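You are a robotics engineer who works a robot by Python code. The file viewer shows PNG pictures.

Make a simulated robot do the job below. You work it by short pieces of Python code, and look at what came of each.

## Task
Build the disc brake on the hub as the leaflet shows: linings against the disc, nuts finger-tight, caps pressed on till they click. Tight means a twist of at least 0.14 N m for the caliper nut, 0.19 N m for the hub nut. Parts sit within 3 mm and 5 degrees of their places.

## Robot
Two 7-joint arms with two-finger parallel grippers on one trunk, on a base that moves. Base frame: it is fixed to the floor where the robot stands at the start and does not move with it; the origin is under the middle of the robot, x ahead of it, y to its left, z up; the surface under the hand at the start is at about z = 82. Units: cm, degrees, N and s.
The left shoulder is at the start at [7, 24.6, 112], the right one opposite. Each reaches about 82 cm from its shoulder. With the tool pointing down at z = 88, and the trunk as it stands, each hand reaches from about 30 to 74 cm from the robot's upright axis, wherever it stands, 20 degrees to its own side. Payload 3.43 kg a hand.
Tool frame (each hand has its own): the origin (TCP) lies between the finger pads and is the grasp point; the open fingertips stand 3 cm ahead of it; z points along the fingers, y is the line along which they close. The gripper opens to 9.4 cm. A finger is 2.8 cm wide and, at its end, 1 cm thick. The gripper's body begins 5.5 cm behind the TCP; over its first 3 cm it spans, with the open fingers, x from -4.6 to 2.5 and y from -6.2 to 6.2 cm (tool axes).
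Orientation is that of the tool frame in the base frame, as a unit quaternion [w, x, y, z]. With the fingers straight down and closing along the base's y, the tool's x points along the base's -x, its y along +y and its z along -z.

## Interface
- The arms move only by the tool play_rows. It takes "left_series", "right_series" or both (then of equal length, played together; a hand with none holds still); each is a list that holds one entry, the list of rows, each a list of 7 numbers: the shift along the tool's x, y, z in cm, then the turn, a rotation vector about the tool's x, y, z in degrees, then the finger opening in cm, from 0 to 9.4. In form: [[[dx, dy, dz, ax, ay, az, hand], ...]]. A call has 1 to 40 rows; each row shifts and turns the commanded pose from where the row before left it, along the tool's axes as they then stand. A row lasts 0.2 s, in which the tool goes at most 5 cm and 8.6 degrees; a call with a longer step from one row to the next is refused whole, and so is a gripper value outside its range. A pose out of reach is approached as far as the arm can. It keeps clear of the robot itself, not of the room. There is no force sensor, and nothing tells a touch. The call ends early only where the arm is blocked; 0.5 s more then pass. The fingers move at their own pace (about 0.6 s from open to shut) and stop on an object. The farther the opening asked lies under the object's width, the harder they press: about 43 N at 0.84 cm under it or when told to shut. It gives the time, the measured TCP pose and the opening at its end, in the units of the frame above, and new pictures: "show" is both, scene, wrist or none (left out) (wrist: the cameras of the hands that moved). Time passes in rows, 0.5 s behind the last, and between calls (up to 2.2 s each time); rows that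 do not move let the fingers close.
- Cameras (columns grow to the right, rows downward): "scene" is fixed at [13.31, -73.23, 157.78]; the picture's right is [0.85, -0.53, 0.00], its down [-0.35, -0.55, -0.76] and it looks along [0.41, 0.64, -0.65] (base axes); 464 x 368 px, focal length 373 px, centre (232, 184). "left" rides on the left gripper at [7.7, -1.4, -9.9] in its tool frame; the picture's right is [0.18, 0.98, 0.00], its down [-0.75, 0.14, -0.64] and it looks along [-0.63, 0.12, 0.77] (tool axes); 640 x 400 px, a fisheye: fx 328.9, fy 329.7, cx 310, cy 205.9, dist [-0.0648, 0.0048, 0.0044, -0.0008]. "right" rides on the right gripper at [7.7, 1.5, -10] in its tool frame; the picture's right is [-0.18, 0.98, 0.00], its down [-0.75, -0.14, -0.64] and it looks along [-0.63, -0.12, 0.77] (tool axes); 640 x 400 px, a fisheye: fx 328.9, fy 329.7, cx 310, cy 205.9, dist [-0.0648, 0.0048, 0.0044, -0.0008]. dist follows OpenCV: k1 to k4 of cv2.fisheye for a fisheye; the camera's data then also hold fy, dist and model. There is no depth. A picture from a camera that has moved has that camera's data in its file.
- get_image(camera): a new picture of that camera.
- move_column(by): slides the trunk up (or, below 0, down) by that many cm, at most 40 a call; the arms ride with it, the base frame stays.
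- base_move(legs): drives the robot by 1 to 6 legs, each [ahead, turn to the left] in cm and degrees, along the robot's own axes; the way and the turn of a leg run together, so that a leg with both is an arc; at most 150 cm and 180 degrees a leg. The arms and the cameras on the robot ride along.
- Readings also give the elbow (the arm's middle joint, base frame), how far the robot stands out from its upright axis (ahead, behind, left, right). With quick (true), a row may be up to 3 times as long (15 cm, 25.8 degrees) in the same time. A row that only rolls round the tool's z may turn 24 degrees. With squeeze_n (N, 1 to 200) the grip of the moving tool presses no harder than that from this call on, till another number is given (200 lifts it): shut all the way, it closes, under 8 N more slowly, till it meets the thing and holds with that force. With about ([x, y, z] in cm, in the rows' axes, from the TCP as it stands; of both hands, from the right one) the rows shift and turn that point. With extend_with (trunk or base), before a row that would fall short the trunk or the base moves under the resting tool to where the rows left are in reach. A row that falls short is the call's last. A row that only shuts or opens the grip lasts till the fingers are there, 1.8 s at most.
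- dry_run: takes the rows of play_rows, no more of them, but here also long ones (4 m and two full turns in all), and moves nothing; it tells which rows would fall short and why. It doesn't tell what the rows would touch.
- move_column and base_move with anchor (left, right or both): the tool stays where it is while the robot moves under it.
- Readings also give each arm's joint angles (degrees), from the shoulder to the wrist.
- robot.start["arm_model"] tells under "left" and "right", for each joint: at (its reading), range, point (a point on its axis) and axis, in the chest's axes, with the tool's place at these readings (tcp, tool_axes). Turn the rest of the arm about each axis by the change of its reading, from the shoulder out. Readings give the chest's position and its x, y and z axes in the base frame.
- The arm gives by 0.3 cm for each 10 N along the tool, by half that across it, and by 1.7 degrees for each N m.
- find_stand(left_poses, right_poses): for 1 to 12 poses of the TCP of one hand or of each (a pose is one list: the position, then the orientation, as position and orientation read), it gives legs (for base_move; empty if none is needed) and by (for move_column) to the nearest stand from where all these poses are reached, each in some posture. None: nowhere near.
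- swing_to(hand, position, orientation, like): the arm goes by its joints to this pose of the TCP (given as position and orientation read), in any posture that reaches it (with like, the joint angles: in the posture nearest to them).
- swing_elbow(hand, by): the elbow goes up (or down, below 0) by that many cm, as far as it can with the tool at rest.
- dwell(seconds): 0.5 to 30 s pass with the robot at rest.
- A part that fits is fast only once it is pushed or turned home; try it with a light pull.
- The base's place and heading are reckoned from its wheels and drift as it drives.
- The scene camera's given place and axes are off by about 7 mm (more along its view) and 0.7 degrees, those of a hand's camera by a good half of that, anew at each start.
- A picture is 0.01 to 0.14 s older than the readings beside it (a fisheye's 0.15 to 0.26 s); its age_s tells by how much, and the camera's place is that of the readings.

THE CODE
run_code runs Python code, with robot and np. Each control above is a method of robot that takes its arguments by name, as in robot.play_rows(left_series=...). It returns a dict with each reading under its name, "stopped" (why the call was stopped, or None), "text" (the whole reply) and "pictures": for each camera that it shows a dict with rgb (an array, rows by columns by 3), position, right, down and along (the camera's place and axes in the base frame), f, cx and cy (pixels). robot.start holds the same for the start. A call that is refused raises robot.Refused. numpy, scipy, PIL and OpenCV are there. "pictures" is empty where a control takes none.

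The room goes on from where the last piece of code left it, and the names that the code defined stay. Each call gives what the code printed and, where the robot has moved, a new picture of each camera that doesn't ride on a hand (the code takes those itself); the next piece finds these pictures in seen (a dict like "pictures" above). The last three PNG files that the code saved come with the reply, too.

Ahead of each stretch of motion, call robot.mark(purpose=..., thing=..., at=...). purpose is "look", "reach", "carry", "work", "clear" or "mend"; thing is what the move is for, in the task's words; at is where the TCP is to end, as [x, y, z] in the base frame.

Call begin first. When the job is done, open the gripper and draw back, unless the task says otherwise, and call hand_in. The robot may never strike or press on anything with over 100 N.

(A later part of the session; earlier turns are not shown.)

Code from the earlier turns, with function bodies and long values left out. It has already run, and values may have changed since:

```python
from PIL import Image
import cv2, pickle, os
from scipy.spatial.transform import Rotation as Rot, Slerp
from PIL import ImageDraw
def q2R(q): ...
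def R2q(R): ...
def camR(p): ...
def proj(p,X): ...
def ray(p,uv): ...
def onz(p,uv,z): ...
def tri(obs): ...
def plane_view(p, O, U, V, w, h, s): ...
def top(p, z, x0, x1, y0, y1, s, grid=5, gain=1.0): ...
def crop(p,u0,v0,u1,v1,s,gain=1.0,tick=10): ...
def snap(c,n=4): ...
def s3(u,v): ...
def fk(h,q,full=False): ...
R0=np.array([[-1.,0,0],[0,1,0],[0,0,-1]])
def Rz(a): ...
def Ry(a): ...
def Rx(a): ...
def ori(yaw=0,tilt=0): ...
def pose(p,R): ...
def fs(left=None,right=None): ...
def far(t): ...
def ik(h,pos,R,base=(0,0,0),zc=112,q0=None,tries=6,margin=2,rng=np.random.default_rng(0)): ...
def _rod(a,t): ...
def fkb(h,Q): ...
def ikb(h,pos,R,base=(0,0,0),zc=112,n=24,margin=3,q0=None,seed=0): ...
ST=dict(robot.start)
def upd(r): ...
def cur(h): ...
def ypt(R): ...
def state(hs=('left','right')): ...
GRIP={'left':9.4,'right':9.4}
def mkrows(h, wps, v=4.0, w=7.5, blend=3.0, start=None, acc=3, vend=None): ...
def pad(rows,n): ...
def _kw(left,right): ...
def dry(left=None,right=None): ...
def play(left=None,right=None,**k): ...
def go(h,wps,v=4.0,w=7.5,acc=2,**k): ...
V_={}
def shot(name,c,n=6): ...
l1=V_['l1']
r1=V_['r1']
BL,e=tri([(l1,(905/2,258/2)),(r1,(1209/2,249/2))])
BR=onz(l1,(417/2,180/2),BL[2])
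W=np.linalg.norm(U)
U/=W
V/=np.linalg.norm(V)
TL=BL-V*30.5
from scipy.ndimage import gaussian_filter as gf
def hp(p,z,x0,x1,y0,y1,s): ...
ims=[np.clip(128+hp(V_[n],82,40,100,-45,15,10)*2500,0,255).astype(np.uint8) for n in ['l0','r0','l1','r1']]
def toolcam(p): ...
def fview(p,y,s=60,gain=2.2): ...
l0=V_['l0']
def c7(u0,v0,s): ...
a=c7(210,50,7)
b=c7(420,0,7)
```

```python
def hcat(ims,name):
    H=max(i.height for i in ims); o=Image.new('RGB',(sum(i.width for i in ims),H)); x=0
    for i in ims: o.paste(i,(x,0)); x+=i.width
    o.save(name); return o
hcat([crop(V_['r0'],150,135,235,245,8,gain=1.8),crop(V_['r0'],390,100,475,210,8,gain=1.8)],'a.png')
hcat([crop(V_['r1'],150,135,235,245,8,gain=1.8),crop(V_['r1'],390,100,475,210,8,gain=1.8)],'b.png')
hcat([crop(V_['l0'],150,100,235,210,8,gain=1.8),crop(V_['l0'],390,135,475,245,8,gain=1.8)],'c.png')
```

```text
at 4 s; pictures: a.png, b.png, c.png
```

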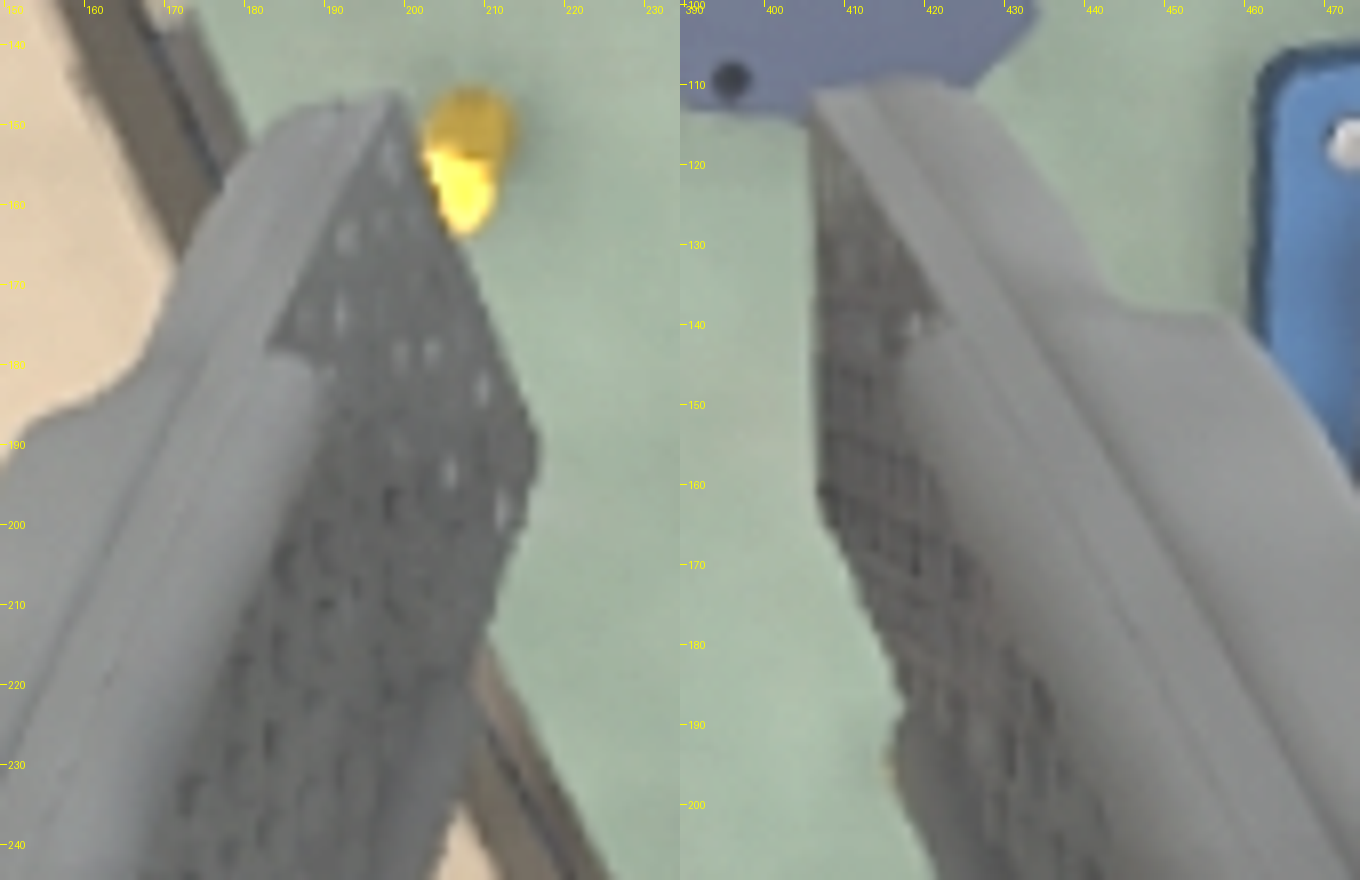

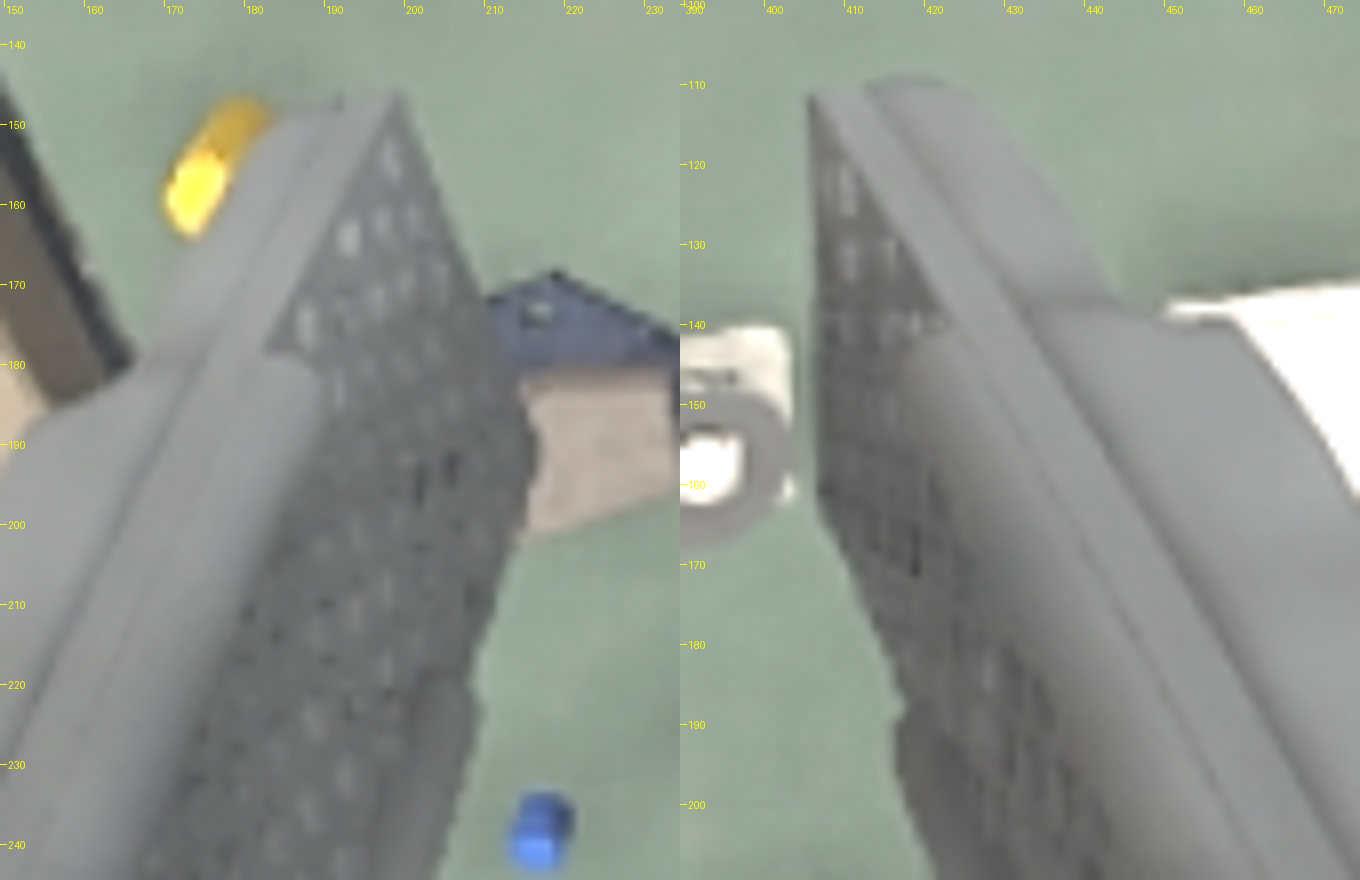

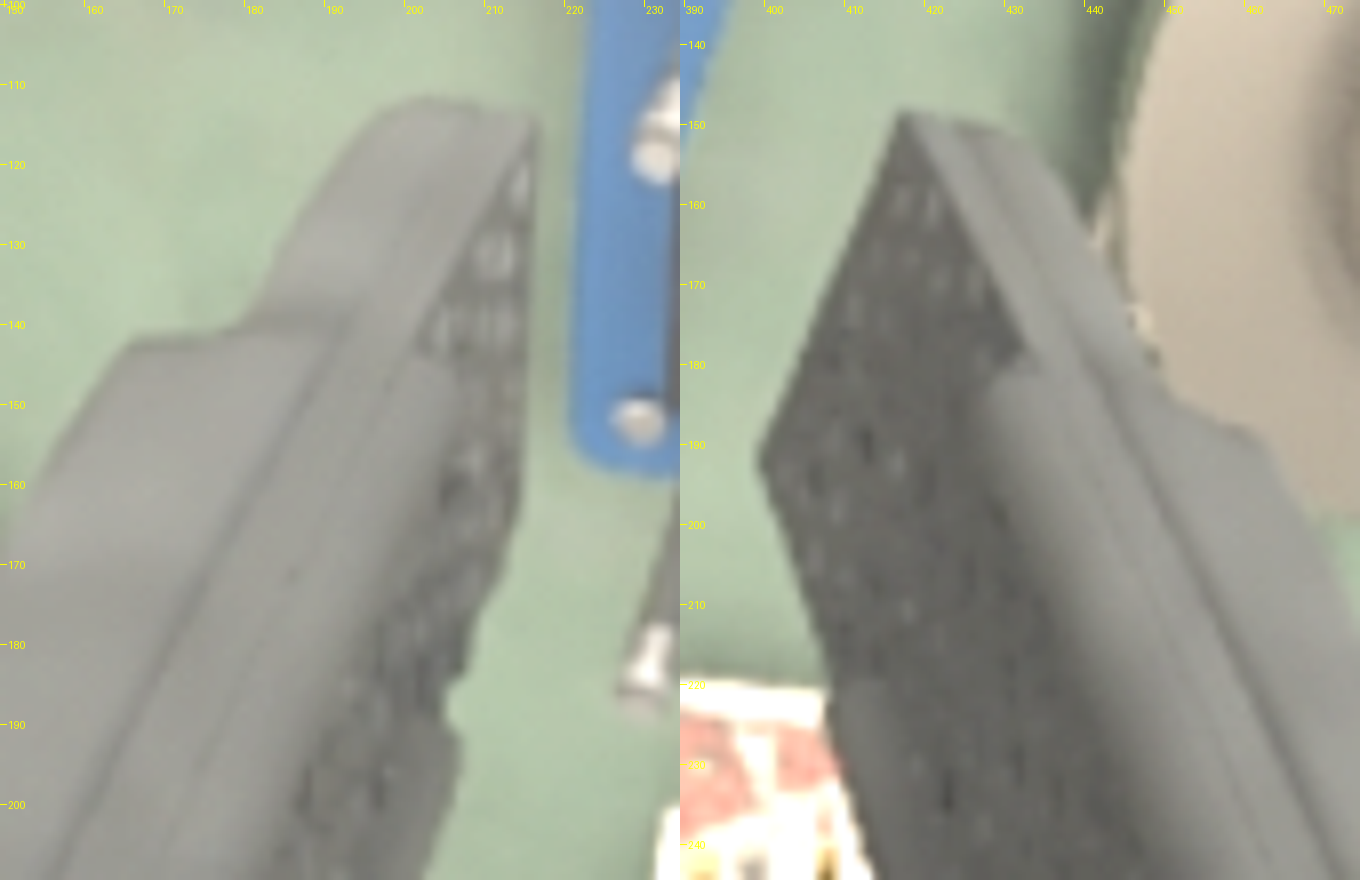

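```python
CMD={'left':(np.array([68.0,20.69,120.9]),R0.copy()),'right':(np.array([60.23,-13.77,117.14]),R0.copy())}
def apply_rows(pR,rows):
    p,R=pR
    for r in rows: p=p+R@np.array(r[:3]); R=R@Rot.from_rotvec(np.radians(r[3:6])).as_matrix()
    return p,R
def rows_to(h,wps,**k): return mkrows(h,wps,start=CMD[h],**k)
def play(left=None,right=None,**k):
    r=upd(robot.play_rows(**_kw(left,right),**k))
    for h,rows in(('left',left),('right',right)):
        if rows:
            GRIP[h]=rows[-1][6]; CMD[h]=apply_rows(CMD[h],rows); p,R=cur(h)
            print(h,'cmd',CMD[h][0],'meas-cmd',p-CMD[h][0],'rot',np.degrees(Rot.from_matrix(R@CMD[h][1].T).as_rotvec()),'gap',ST[h+'_finger_gap'],'q',np.round(ST[h+'_joint angles']),'chest z',ST['chest position'][2])
    if r['stopped']: print('STOPPED:',r['stopped'],'|',r['text'][:400])
    return r
def go(h,wps,v=4.0,w=7.5,acc=2,**k): return play(**{h:rows_to(h,wps,v=v,w=w,acc=acc)},**k)
def shot(name,c,n=8):
    p=snap(c,n); p['cam']=c; p['base']=list(ST['robot x, y, heading']); p['epoch']=EPOCH
    if c!='scene': p['tp'],p['tR']=cur(c); p['gap']=ST[c+'_finger_gap']; p['q']=ST[c+'_joint angles']; p['cmd']=CMD[c]
    V_[name]=p; pickle.dump(V_,open('views.pkl','wb')); return p
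EPOCH=1
for n in V_: V_[n]['epoch']=int(n[1])
print(tri([(V_['r1'],(391.5,157)),(V_['l1'],(151.2,97))]))
rr=rows_to('right',[((80.2,-4.5,94),ori(0),5.6)],acc=2)
rl=rows_to('left',[((58,42,109),ori(-80,28),9.4)],acc=2)
dry(rl,rr); print(len(rl),len(rr))
```

```text
(array([81.63, -4.27, 82.14]), [0.41256377335319283, 0.39945830713841335])
DRY every row is in reach
14 11
at 4 s; pictures: scene
```

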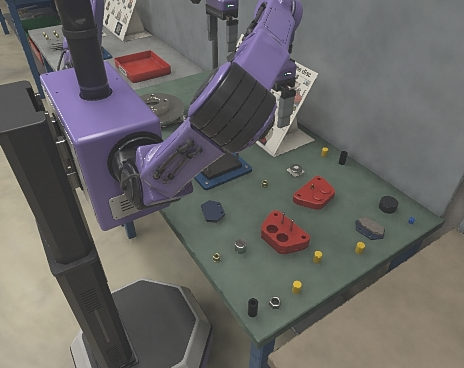

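```python
robot.mark(purpose='reach',thing='washer',at=[80.8,-4.5,86])
rr=rows_to('right',[((80.5,-4.5,94),ori(0),5.6)],acc=2)
play(rl,rr); state()
shot('r2','right');shot('l2','left')
crop(V_['r2'],0,0,640,400,2,tick=50).save('a.png'); crop(V_['l2'],0,0,640,400,2,tick=50).save('b.png')
```

```text
left cmd [ 58.  42. 109.] meas-cmd [-0.14  0.14  0.03] rot [-0.15 -0.24  0.17] gap 9.42 q [ 148.  102.   63.  120.  -13. -130.   -1.] chest z 111.83
right cmd [80.5 -4.5 94. ] meas-cmd [-0.19  0.28  0.2 ] rot [0.11 0.11 0.  ] gap 5.62 q [116.  17.  52.  76. -33. -84.  69.] chest z 111.83
left [ 57.86  42.14 109.03] yaw,tilt,roll [-79.94  28.19   0.23] gap 9.42 q [147.5, 101.9, 63.2, 120.3, -12.7, -129.9, -0.9] elb [28.84, 59.35, 108.27]
right [80.31 -4.22 94.2 ] yaw,tilt,roll [ 0.   -0.11  0.11] gap 5.62 q [116.1, 17.0, 52.4, 75.8, -32.6, -83.8, 68.8] elb [55.74, -25.17, 123.02]
base [22.23, 5.93, 0.0] chest [22.57, 5.82, 111.83] t 7.1 stopped None
at 7 s; pictures: scene, a.png, b.png
```

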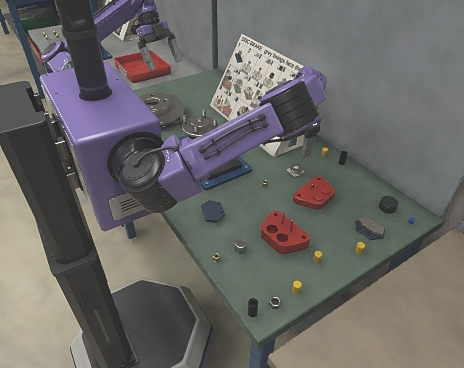

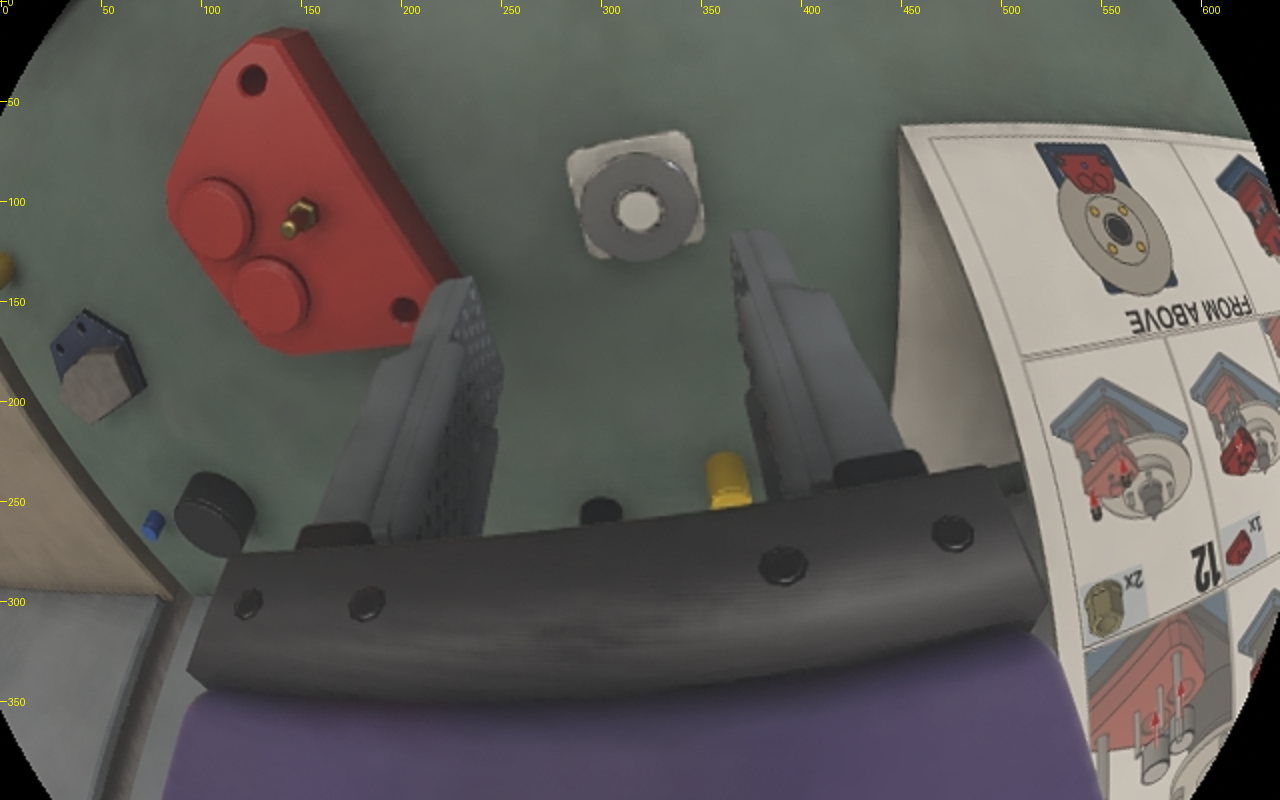

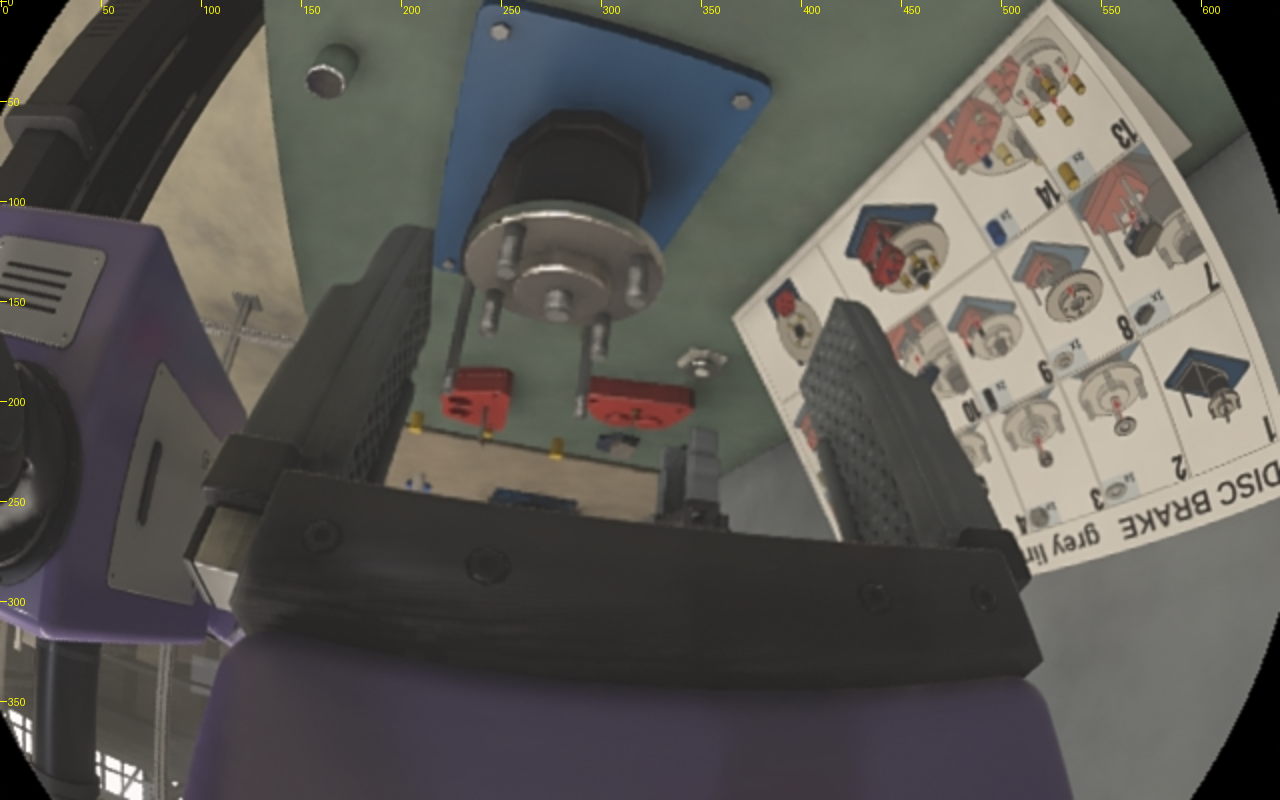

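```python
r2=V_['r2'];l2=V_['l2']
BL=np.array([78.86,48.3,81.9]);BR=np.array([79.9,6.1,81.9]);U=BR-BL; W=np.linalg.norm(U); U/=W; V=np.array([-0.574,-0.014,-0.819]); V-=U*(U@V); V/=np.linalg.norm(V); TL=BL-V*30.5
def lv(p,u0,v0,w,h,s,g=1.25): return Image.fromarray(np.clip(plane_view(p,TL+U*u0+V*v0,U,V,w,h,s)*g,0,255).astype(np.uint8))
lv(r2,27,1,16,30,50).save('a.png'); lv(l2,-1,1,29,30,42).save('b.png')
hcat([crop(r2,200,125,285,235,8,gain=1.8),crop(r2,345,100,430,210,8,gain=1.8)],'c.png')
```

```text
at 7 s; pictures: a.png, b.png, c.png
```

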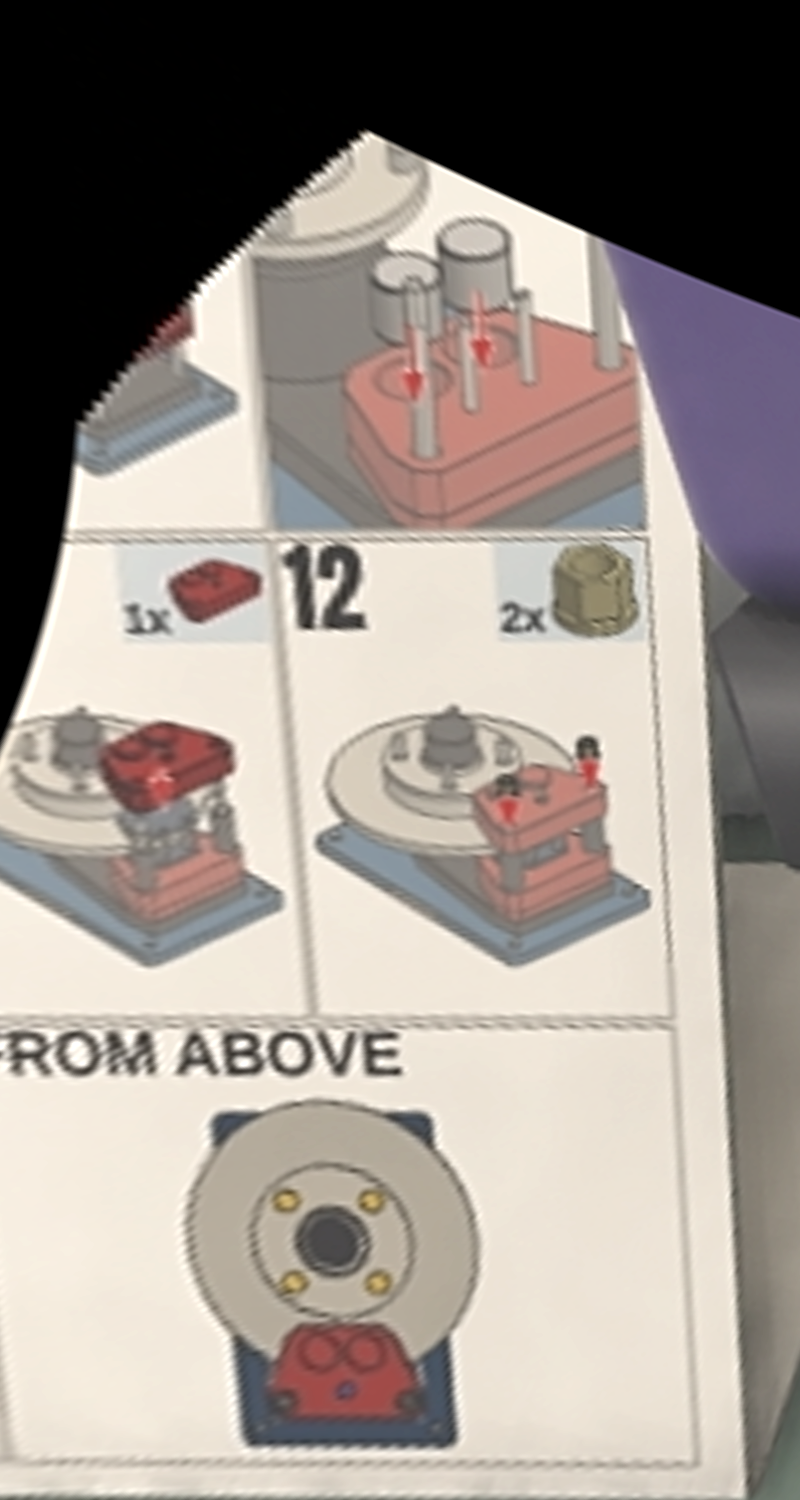

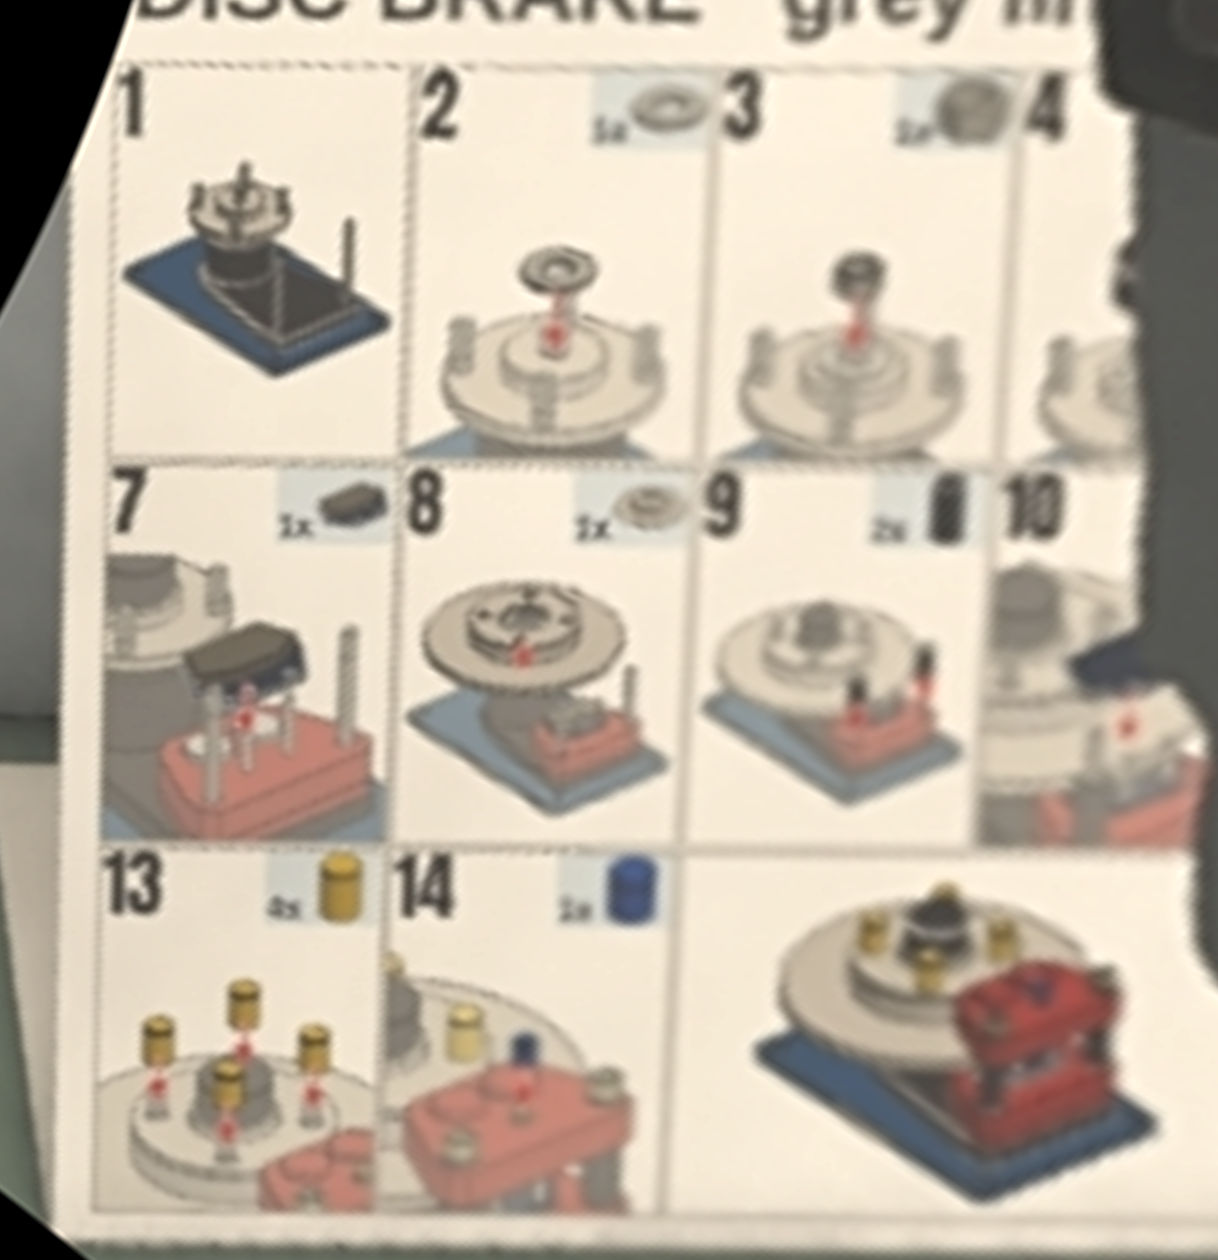

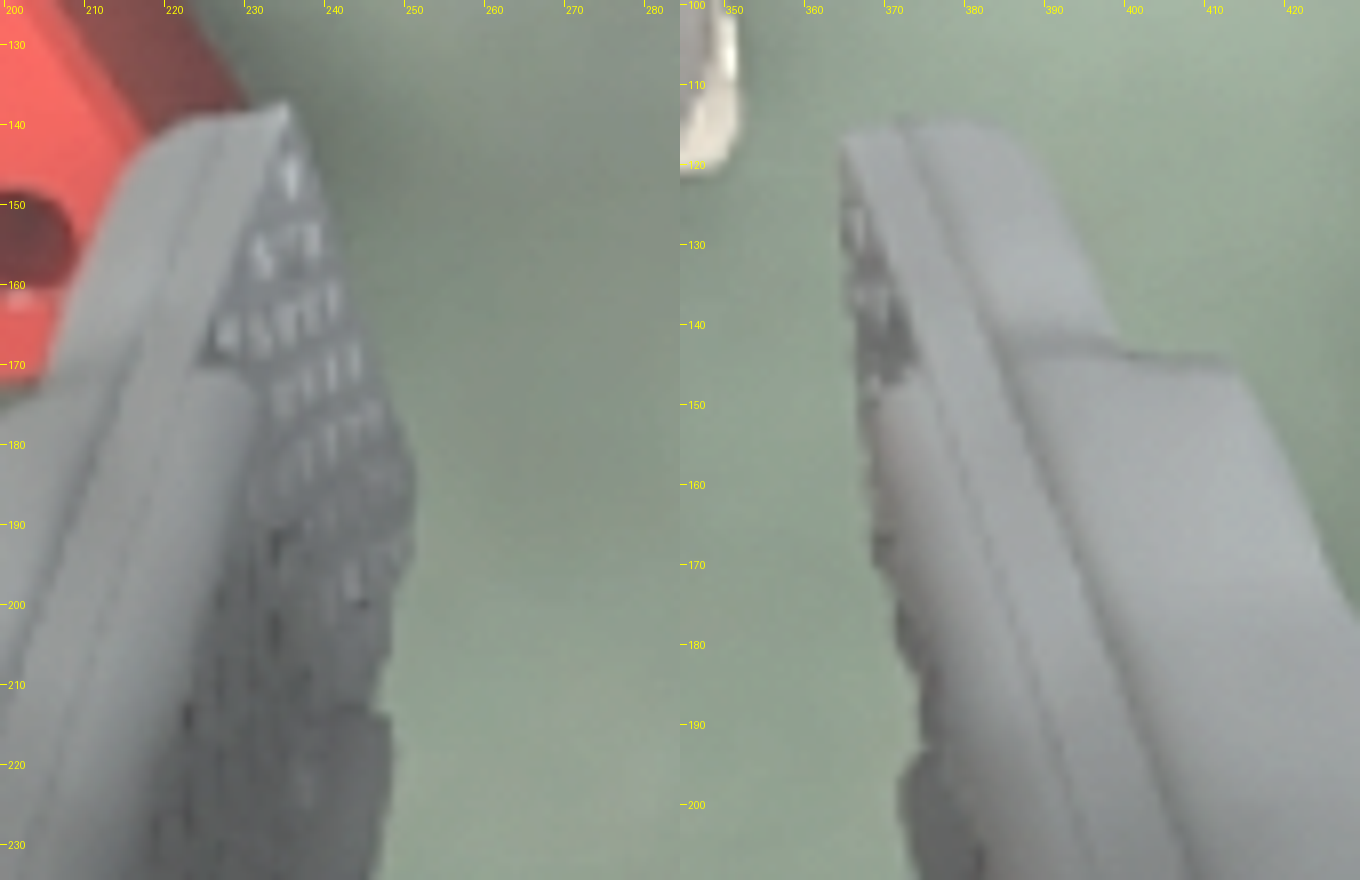

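```python
from scipy.ndimage import binary_erosion, binary_opening, map_coordinates
from scipy.sparse import lil_matrix
CN={'left':np.array([7.73,-1.46,-9.95]),'right':np.array([7.8,1.46,-9.97])}
def _cn(s):
    a=np.radians(10.6); t=np.radians(40)
    return None
RN={h:np.mean([V_[n]['tR'].T@camR(V_[n]) for n in V_ if V_[n]['cam']==h],0) for h in CN}
for h in RN:
    u,_,vt=np.linalg.svd(RN[h]); RN[h]=u@vt
for n,p in V_.items():
    if p['cam']!='scene': print(n,toolcam(p)['position'],np.degrees(Rot.from_matrix(RN[p['cam']].T@p['tR'].T@camR(p)).as_rotvec()))
def toolread(p):
    h=p['cam']; R1=camR(p)@RN[h].T; u,_,vt=np.linalg.svd(R1+p['tR']); R=u@vt
    return (p['tp']+p['position']-R@CN[h])/2,R
def rv(x): return Rot.from_rotvec(np.radians(x)).as_matrix()
CAL={'left':np.zeros(6),'right':np.zeros(6),'scene':np.zeros(6),'zt':82.0,'ep':{0:np.zeros(3),1:np.zeros(3)},'fin':np.array([1.4,0.2,1.0])}
DEV={}
def epT(e):
    return Rz(e[2]),np.array([e[0],e[1],0.])+np.array([60,0,0.])-Rz(e[2])@np.array([60,0,0.])
def toolw(p,dev=None,ep=None):
    t,R=p.get('_tr') or p.setdefault('_tr',toolread(p))
    if dev is not None: t=t+dev[:3]; R=rv(dev[3:])@R
    A,b=epT(CAL['ep'][p['epoch']] if ep is None else ep)
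    return A@t+b,A@R
def mk(p,pos,Rc):
    q={k:p[k] for k in('f','cx','cy','fy','dist','model','rgb') if k in p}; q['position']=pos; q['right'],q['down'],q['along']=Rc.T; q['_R']=Rc; return q
_camR=camR
def camR(p): return p['_R'] if '_R' in p else _camR(p)
def incam(h,c=None):
    c=CAL[h] if c is None else c
    return CN[h]+c[:3],rv(c[3:])@RN[h]
def cv(n,cal=None,dev=None,ep=None):
    p=V_[n]; h=p['cam']; c=CAL[h] if cal is None else cal
    if h=='scene': return mk(p,p['position']+c[:3],rv(c[3:])@camR(p))
    t,R=toolw(p,DEV.get(n) if dev is None else dev,ep); cp,cR=incam(h,c)
    return mk(p,t+R@cp,R@cR)
def tv(n):
    p=V_[n]; return mk(p,*incam(p['cam']))
def tw(n): return toolw(V_[n],DEV.get(n))
X0,X1,Y0,Y1,SS=34,104,-46,76,8
def tabmap(n):
    p=cv(n); rgb=V_[n]['rgb'].astype(np.float32); sm=cv2.GaussianBlur(rgb,(0,0),1.0)
    g=(sm[...,1]-(sm[...,0]+sm[...,2])/2)/(sm[...,1]+1); gr=(sm[...,1]-sm[...,0])/(sm[...,1]+1); gb=(sm[...,1]-sm[...,2])/(sm[...,1]+1)
    m=(g>0.07)&(gr>0.04)&(gb>0.02)&(sm[...,1]>45); m=binary_erosion(m,iterations=3)
    u,v=np.meshgrid((np.arange((Y1-Y0)*SS)+.5)/SS,(np.arange((X1-X0)*SS)+.5)/SS)
    X=np.stack([X1-v,Y1-u,np.full_like(u,CAL['zt'])],-1); uv=proj(p,X).astype(np.float32)
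    d=X-p['position']; ok=(d@p['along']/np.linalg.norm(d,axis=-1)>0.45)&(np.abs(d[...,2])/np.linalg.norm(d,axis=-1)>0.42)
    I=cv2.remap(np.log(cv2.GaussianBlur(rgb.mean(2),(0,0),.6)+5),uv[...,0],uv[...,1],cv2.INTER_LINEAR); M=(cv2.remap(m.astype(np.float32),uv[...,0],uv[...,1],cv2.INTER_LINEAR)>.99)&ok
    M=binary_erosion(M,iterations=4); Mf=M.astype(np.float32)
    G=lambda a,s:cv2.GaussianBlur(a,(0,0),s*SS)
    H=G(I*Mf,.17)/(G(Mf,.17)+1e-6)-G(I*Mf,.8)/(G(Mf,.8)+1e-6)
    M=binary_erosion(M,iterations=5)
    return (np.clip(H,-.03,.03)*M).astype(np.float32),M,p
def tabmatch(A,B,half=16,srch=10,step=20,thr=.72):
    Ha,Ma,pa=A;Hb,Mb,pb=B; out=[]; M=cv2.blur((Ma&Mb).astype(np.float32),(2*half+1,)*2)
    for i in range(half+srch,Ha.shape[0]-half-srch,step):
        for j in range(half+srch,Ha.shape[1]-half-srch,step):
            if M[i,j]<.93: continue
            c=cv2.matchTemplate(Hb[i-half-srch:i+half+srch+1,j-half-srch:j+half+srch+1],Ha[i-half:i+half+1,j-half:j+half+1],cv2.TM_CCOEFF_NORMED)
            a,b=np.unravel_index(c.argmax(),c.shape)
            if c[a,b]<thr or min(a,b)<1 or max(a,b)>2*srch-1: continue
            w=c[a-1:a+2,b-1:b+2]; Hs=np.array([[w[0,1]+w[2,1]-2*w[1,1],(w[2,2]+w[0,0]-w[0,2]-w[2,0])/4],[0,w[1,0]+w[1,2]-2*w[1,1]]]); Hs[1,0]=Hs[0,1]
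            ev=np.linalg.eigvalsh(Hs)
            if ev[1]>-0.012: continue
            o=-np.linalg.solve(Hs,[(w[2,1]-w[0,1])/2,(w[1,2]-w[1,0])/2])
            Xa=[X1-(i+.5)/SS,Y1-(j+.5)/SS,CAL['zt']]; Xb=[X1-(i+a-srch+o[0]+.5)/SS,Y1-(j+b-srch+o[1]+.5)/SS,CAL['zt']]
            out.append(np.r_[proj(pa,Xa),proj(pb,Xb),c[a,b],np.array(Xb[:2])-Xa[:2]])
    return np.array(out).reshape(-1,7)
names=['l0','r0','l1','r1','l2','r2']
TM={n:tabmap(n) for n in names}; MT={}
for i,a in enumerate(names):
    for b in names[i+1:]:
        m=tabmatch(TM[a],TM[b]); MT[a,b]=m
        if len(m): print(a,b,len(m),np.median(m[:,4:],0),m[:,5:].std(0))
Image.fromarray(np.vstack([np.clip(128+TM[n][0]*5000,0,255).astype(np.uint8) for n in ['r1','r2']])).save('a.png')
```

```text
l0 [  7.81  -1.49 -10.  ] [-0.1   0.04 -0.02]
r0 [ 7.91  1.54 -9.93] [ 0.09 -0.04 -0.02]
l1 [ 7.65 -1.55 -9.91] [-0.04  0.1  -0.01]
r1 [ 7.99  1.33 -9.98] [-0.05  0.01  0.01]
r2 [ 7.68  1.33 -9.91] [-0.04  0.04  0.01]
l2 [ 7.7  -1.38 -9.92] [ 0.13 -0.14  0.03]
l0 r0 25 [ 0.84 -0.21 -0.53] [0.09 0.1 ]
l0 l1 15 [0.89 0.51 0.37] [0.14 0.09]
l0 r1 5 [ 0.84 -0.16 -0.43] [0.13 0.13]
l0 l2 2 [0.79 0.01 0.62] [0.12 0.21]
l0 r2 3 [ 0.86 -0.13 -0.05] [0.12 0.05]
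r0 l1 4 [0.82 0.49 0.74] [0.04 0.05]
r0 r1 19 [0.85 0.43 0.23] [0.22 0.11]
r0 r2 2 [0.85 0.16 0.39] [0.01 0.01]
l1 r1 37 [ 0.86 -0.31 -0.72] [0.18 0.22]
l1 l2 5 [ 0.76 -0.08  0.33] [0.17 0.11]
l1 r2 4 [ 0.78 -0.24 -0.22] [0.19 0.09]
r1 r2 5 [0.86 0.13 0.68] [0.07 0.25]
at 7 s; pictures: a.png
```

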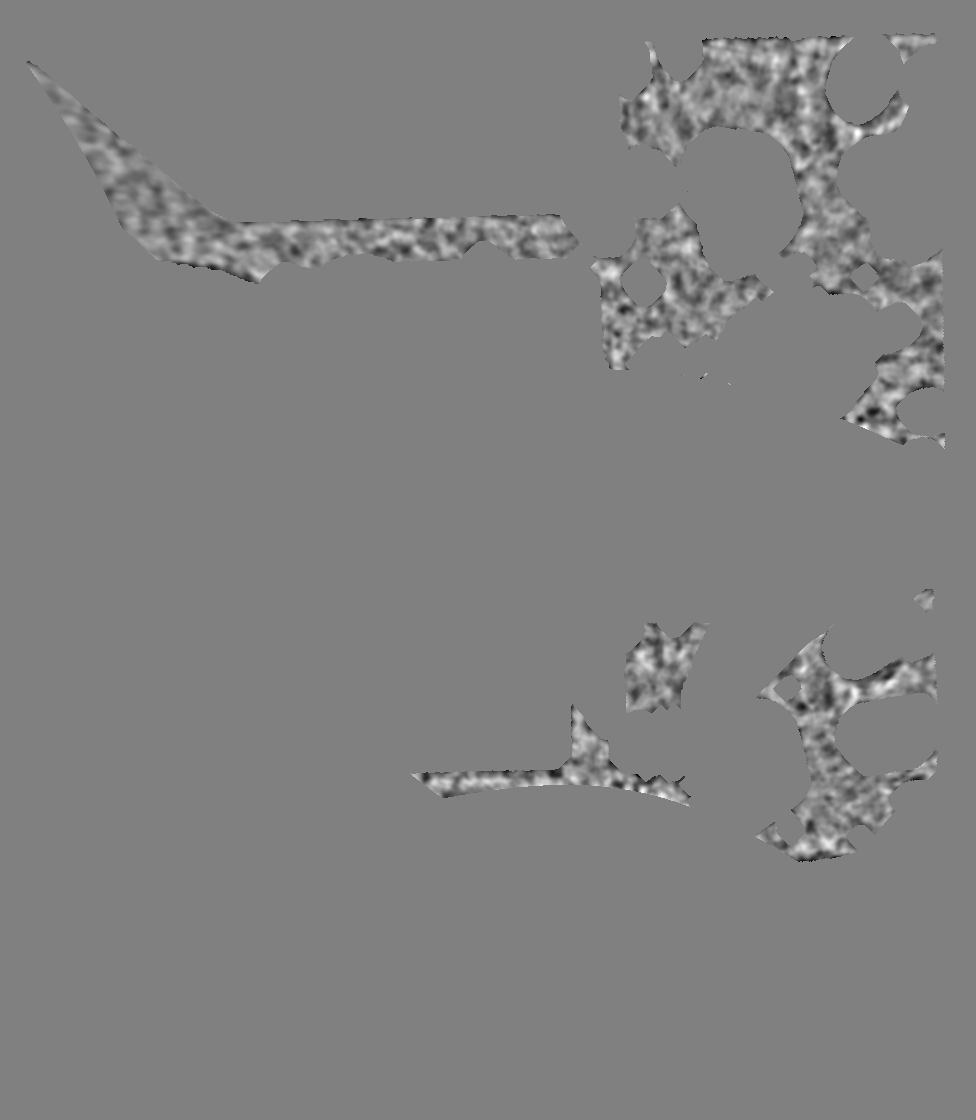

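```python
LO=TL+U*21+V*15; LU=U.copy(); LV=V.copy(); CAL['lp']=np.zeros(3)
def lplane(lp=None):
    lp=CAL['lp'] if lp is None else lp
    R=rv(LU*lp[1]+LV*lp[2]); u=R@LU; v=R@LV; n=np.cross(u,v); return LO+n*lp[0],u,v,n
LS=10
def leafmap(n):
    p=cv(n); O,u_,v_,nn=lplane()
    a,b=np.meshgrid((np.arange(42*LS)+.5)/LS-21,(np.arange(30*LS)+.5)/LS-15); X=O+a[...,None]*u_+b[...,None]*v_
    uv=proj(p,X).astype(np.float32); rgb=V_[n]['rgb'].astype(np.float32); g=rgb.mean(2)
    ok=np.ones(g.shape,np.float32); ok[cv2.blur(rgb.max(2),(3,3))<6]=0
    I=cv2.remap(cv2.GaussianBlur(g,(0,0),.5),uv[...,0],uv[...,1],cv2.INTER_LINEAR); M=cv2.remap(ok,uv[...,0],uv[...,1],cv2.INTER_LINEAR)>.99
    d=X-p['position']; d/=np.linalg.norm(d,axis=-1)[...,None]; M&=(d@p['along']>.5)&(np.abs(d@nn)>.3)
    M&=binary_erosion(cv2.dilate(I,np.ones((21,21)))>125,iterations=8)
    return (cv2.GaussianBlur(I,(0,0),1.5)-cv2.GaussianBlur(I,(0,0),6)).astype(np.float32),M,p
def match(A,B,toX,half,srch,step,thr,cur_,cov=.93):
    Ha,Ma,pa=A;Hb,Mb,pb=B; out=[]; M=cv2.blur((Ma&Mb).astype(np.float32),(2*half+1,)*2)
    for i in range(half+srch,Ha.shape[0]-half-srch,step):
        for j in range(half+srch,Ha.shape[1]-half-srch,step):
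            if M[i,j]<cov: continue
            c=cv2.matchTemplate(Hb[i-half-srch:i+half+srch+1,j-half-srch:j+half+srch+1],Ha[i-half:i+half+1,j-half:j+half+1],cv2.TM_CCOEFF_NORMED)
            a,b=np.unravel_index(c.argmax(),c.shape)
            if c[a,b]<thr or min(a,b)<1 or max(a,b)>2*srch-1: continue
            w=c[a-1:a+2,b-1:b+2]; Hs=np.array([[w[0,1]+w[2,1]-2*w[1,1],(w[2,2]+w[0,0]-w[0,2]-w[2,0])/4],[0,w[1,0]+w[1,2]-2*w[1,1]]]); Hs[1,0]=Hs[0,1]
            if np.linalg.eigvalsh(Hs)[1]>-cur_: continue
            o=-np.linalg.solve(Hs,[(w[2,1]-w[0,1])/2,(w[1,2]-w[1,0])/2])
            Xa=toX(i,j); Xb=toX(i+a-srch+o[0],j+b-srch+o[1])
            out.append(np.r_[proj(pa,Xa),proj(pb,Xb),c[a,b],np.linalg.norm(Xb-Xa)])
    return np.array(out).reshape(-1,6)
def leafX(i,j):
    O,u_,v_,nn=lplane(); return O+((j+.5)/LS-21)*u_+((i+.5)/LS-15)*v_
def tabX(i,j): return np.array([X1-(i+.5)/SS,Y1-(j+.5)/SS,CAL['zt']])
MT={};ML={};TM={};LM={}
def addmatches(new,old,srch=8):
    for n in set(new)|set(old):
        if n in new or n not in TM: TM[n]=tabmap(n); LM[n]=leafmap(n)
    done=list(old)
    for b in new:
        for a in done:
            if a==b: continue
            m=match(TM[a],TM[b],tabX,15,srch,14,.75,.012,.8)
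            if len(m)>40: m=m[np.argsort(-m[:,4])[:40]]
            MT.pop((a,b),None); ML.pop((a,b),None)
            if len(m): MT[a,b]=m
            m=match(LM[a],LM[b],leafX,18,srch+4,22,.88,.015,.98)
            if len(m)>25: m=m[np.argsort(-m[:,4])[:25]]
            if len(m): ML[a,b]=m
        if b not in done: done.append(b)
addmatches(names,[],10)
print({k:len(v) for k,v in MT.items()}); print({k:len(v) for k,v in ML.items()})
hcat([crop(V_['l2'],210,0,400,220,6,gain=1.3)],'a.png')
hcat([crop(V_['r0'],455,90,610,215,8,gain=1.3)],'b.png')
hcat([crop(V_['l1'],185,0,400,60,6,gain=1.1)],'c.png')
```

```text
{('l0', 'r0'): 40, ('l0', 'l1'): 40, ('r0', 'l1'): 11, ('l0', 'r1'): 15, ('r0', 'r1'): 40, ('l1', 'r1'): 40, ('l0', 'l2'): 9, ('r0', 'l2'): 5, ('l1', 'l2'): 6, ('l0', 'r2'): 9, ('r0', 'r2'): 4, ('l1', 'r2'): 19, ('r1', 'r2'): 19}
{('l0', 'r0'): 7, ('l0', 'l1'): 9, ('r0', 'l1'): 25, ('l0', 'r1'): 11, ('r0', 'r1'): 25, ('l1', 'r1'): 25, ('l0', 'l2'): 10, ('r0', 'l2'): 19, ('l1', 'l2'): 8, ('r1', 'l2'): 17, ('l0', 'r2'): 2, ('l1', 'r2'): 1, ('r1', 'r2'): 4}
at 7 s; pictures: a.png, b.png, c.png
```

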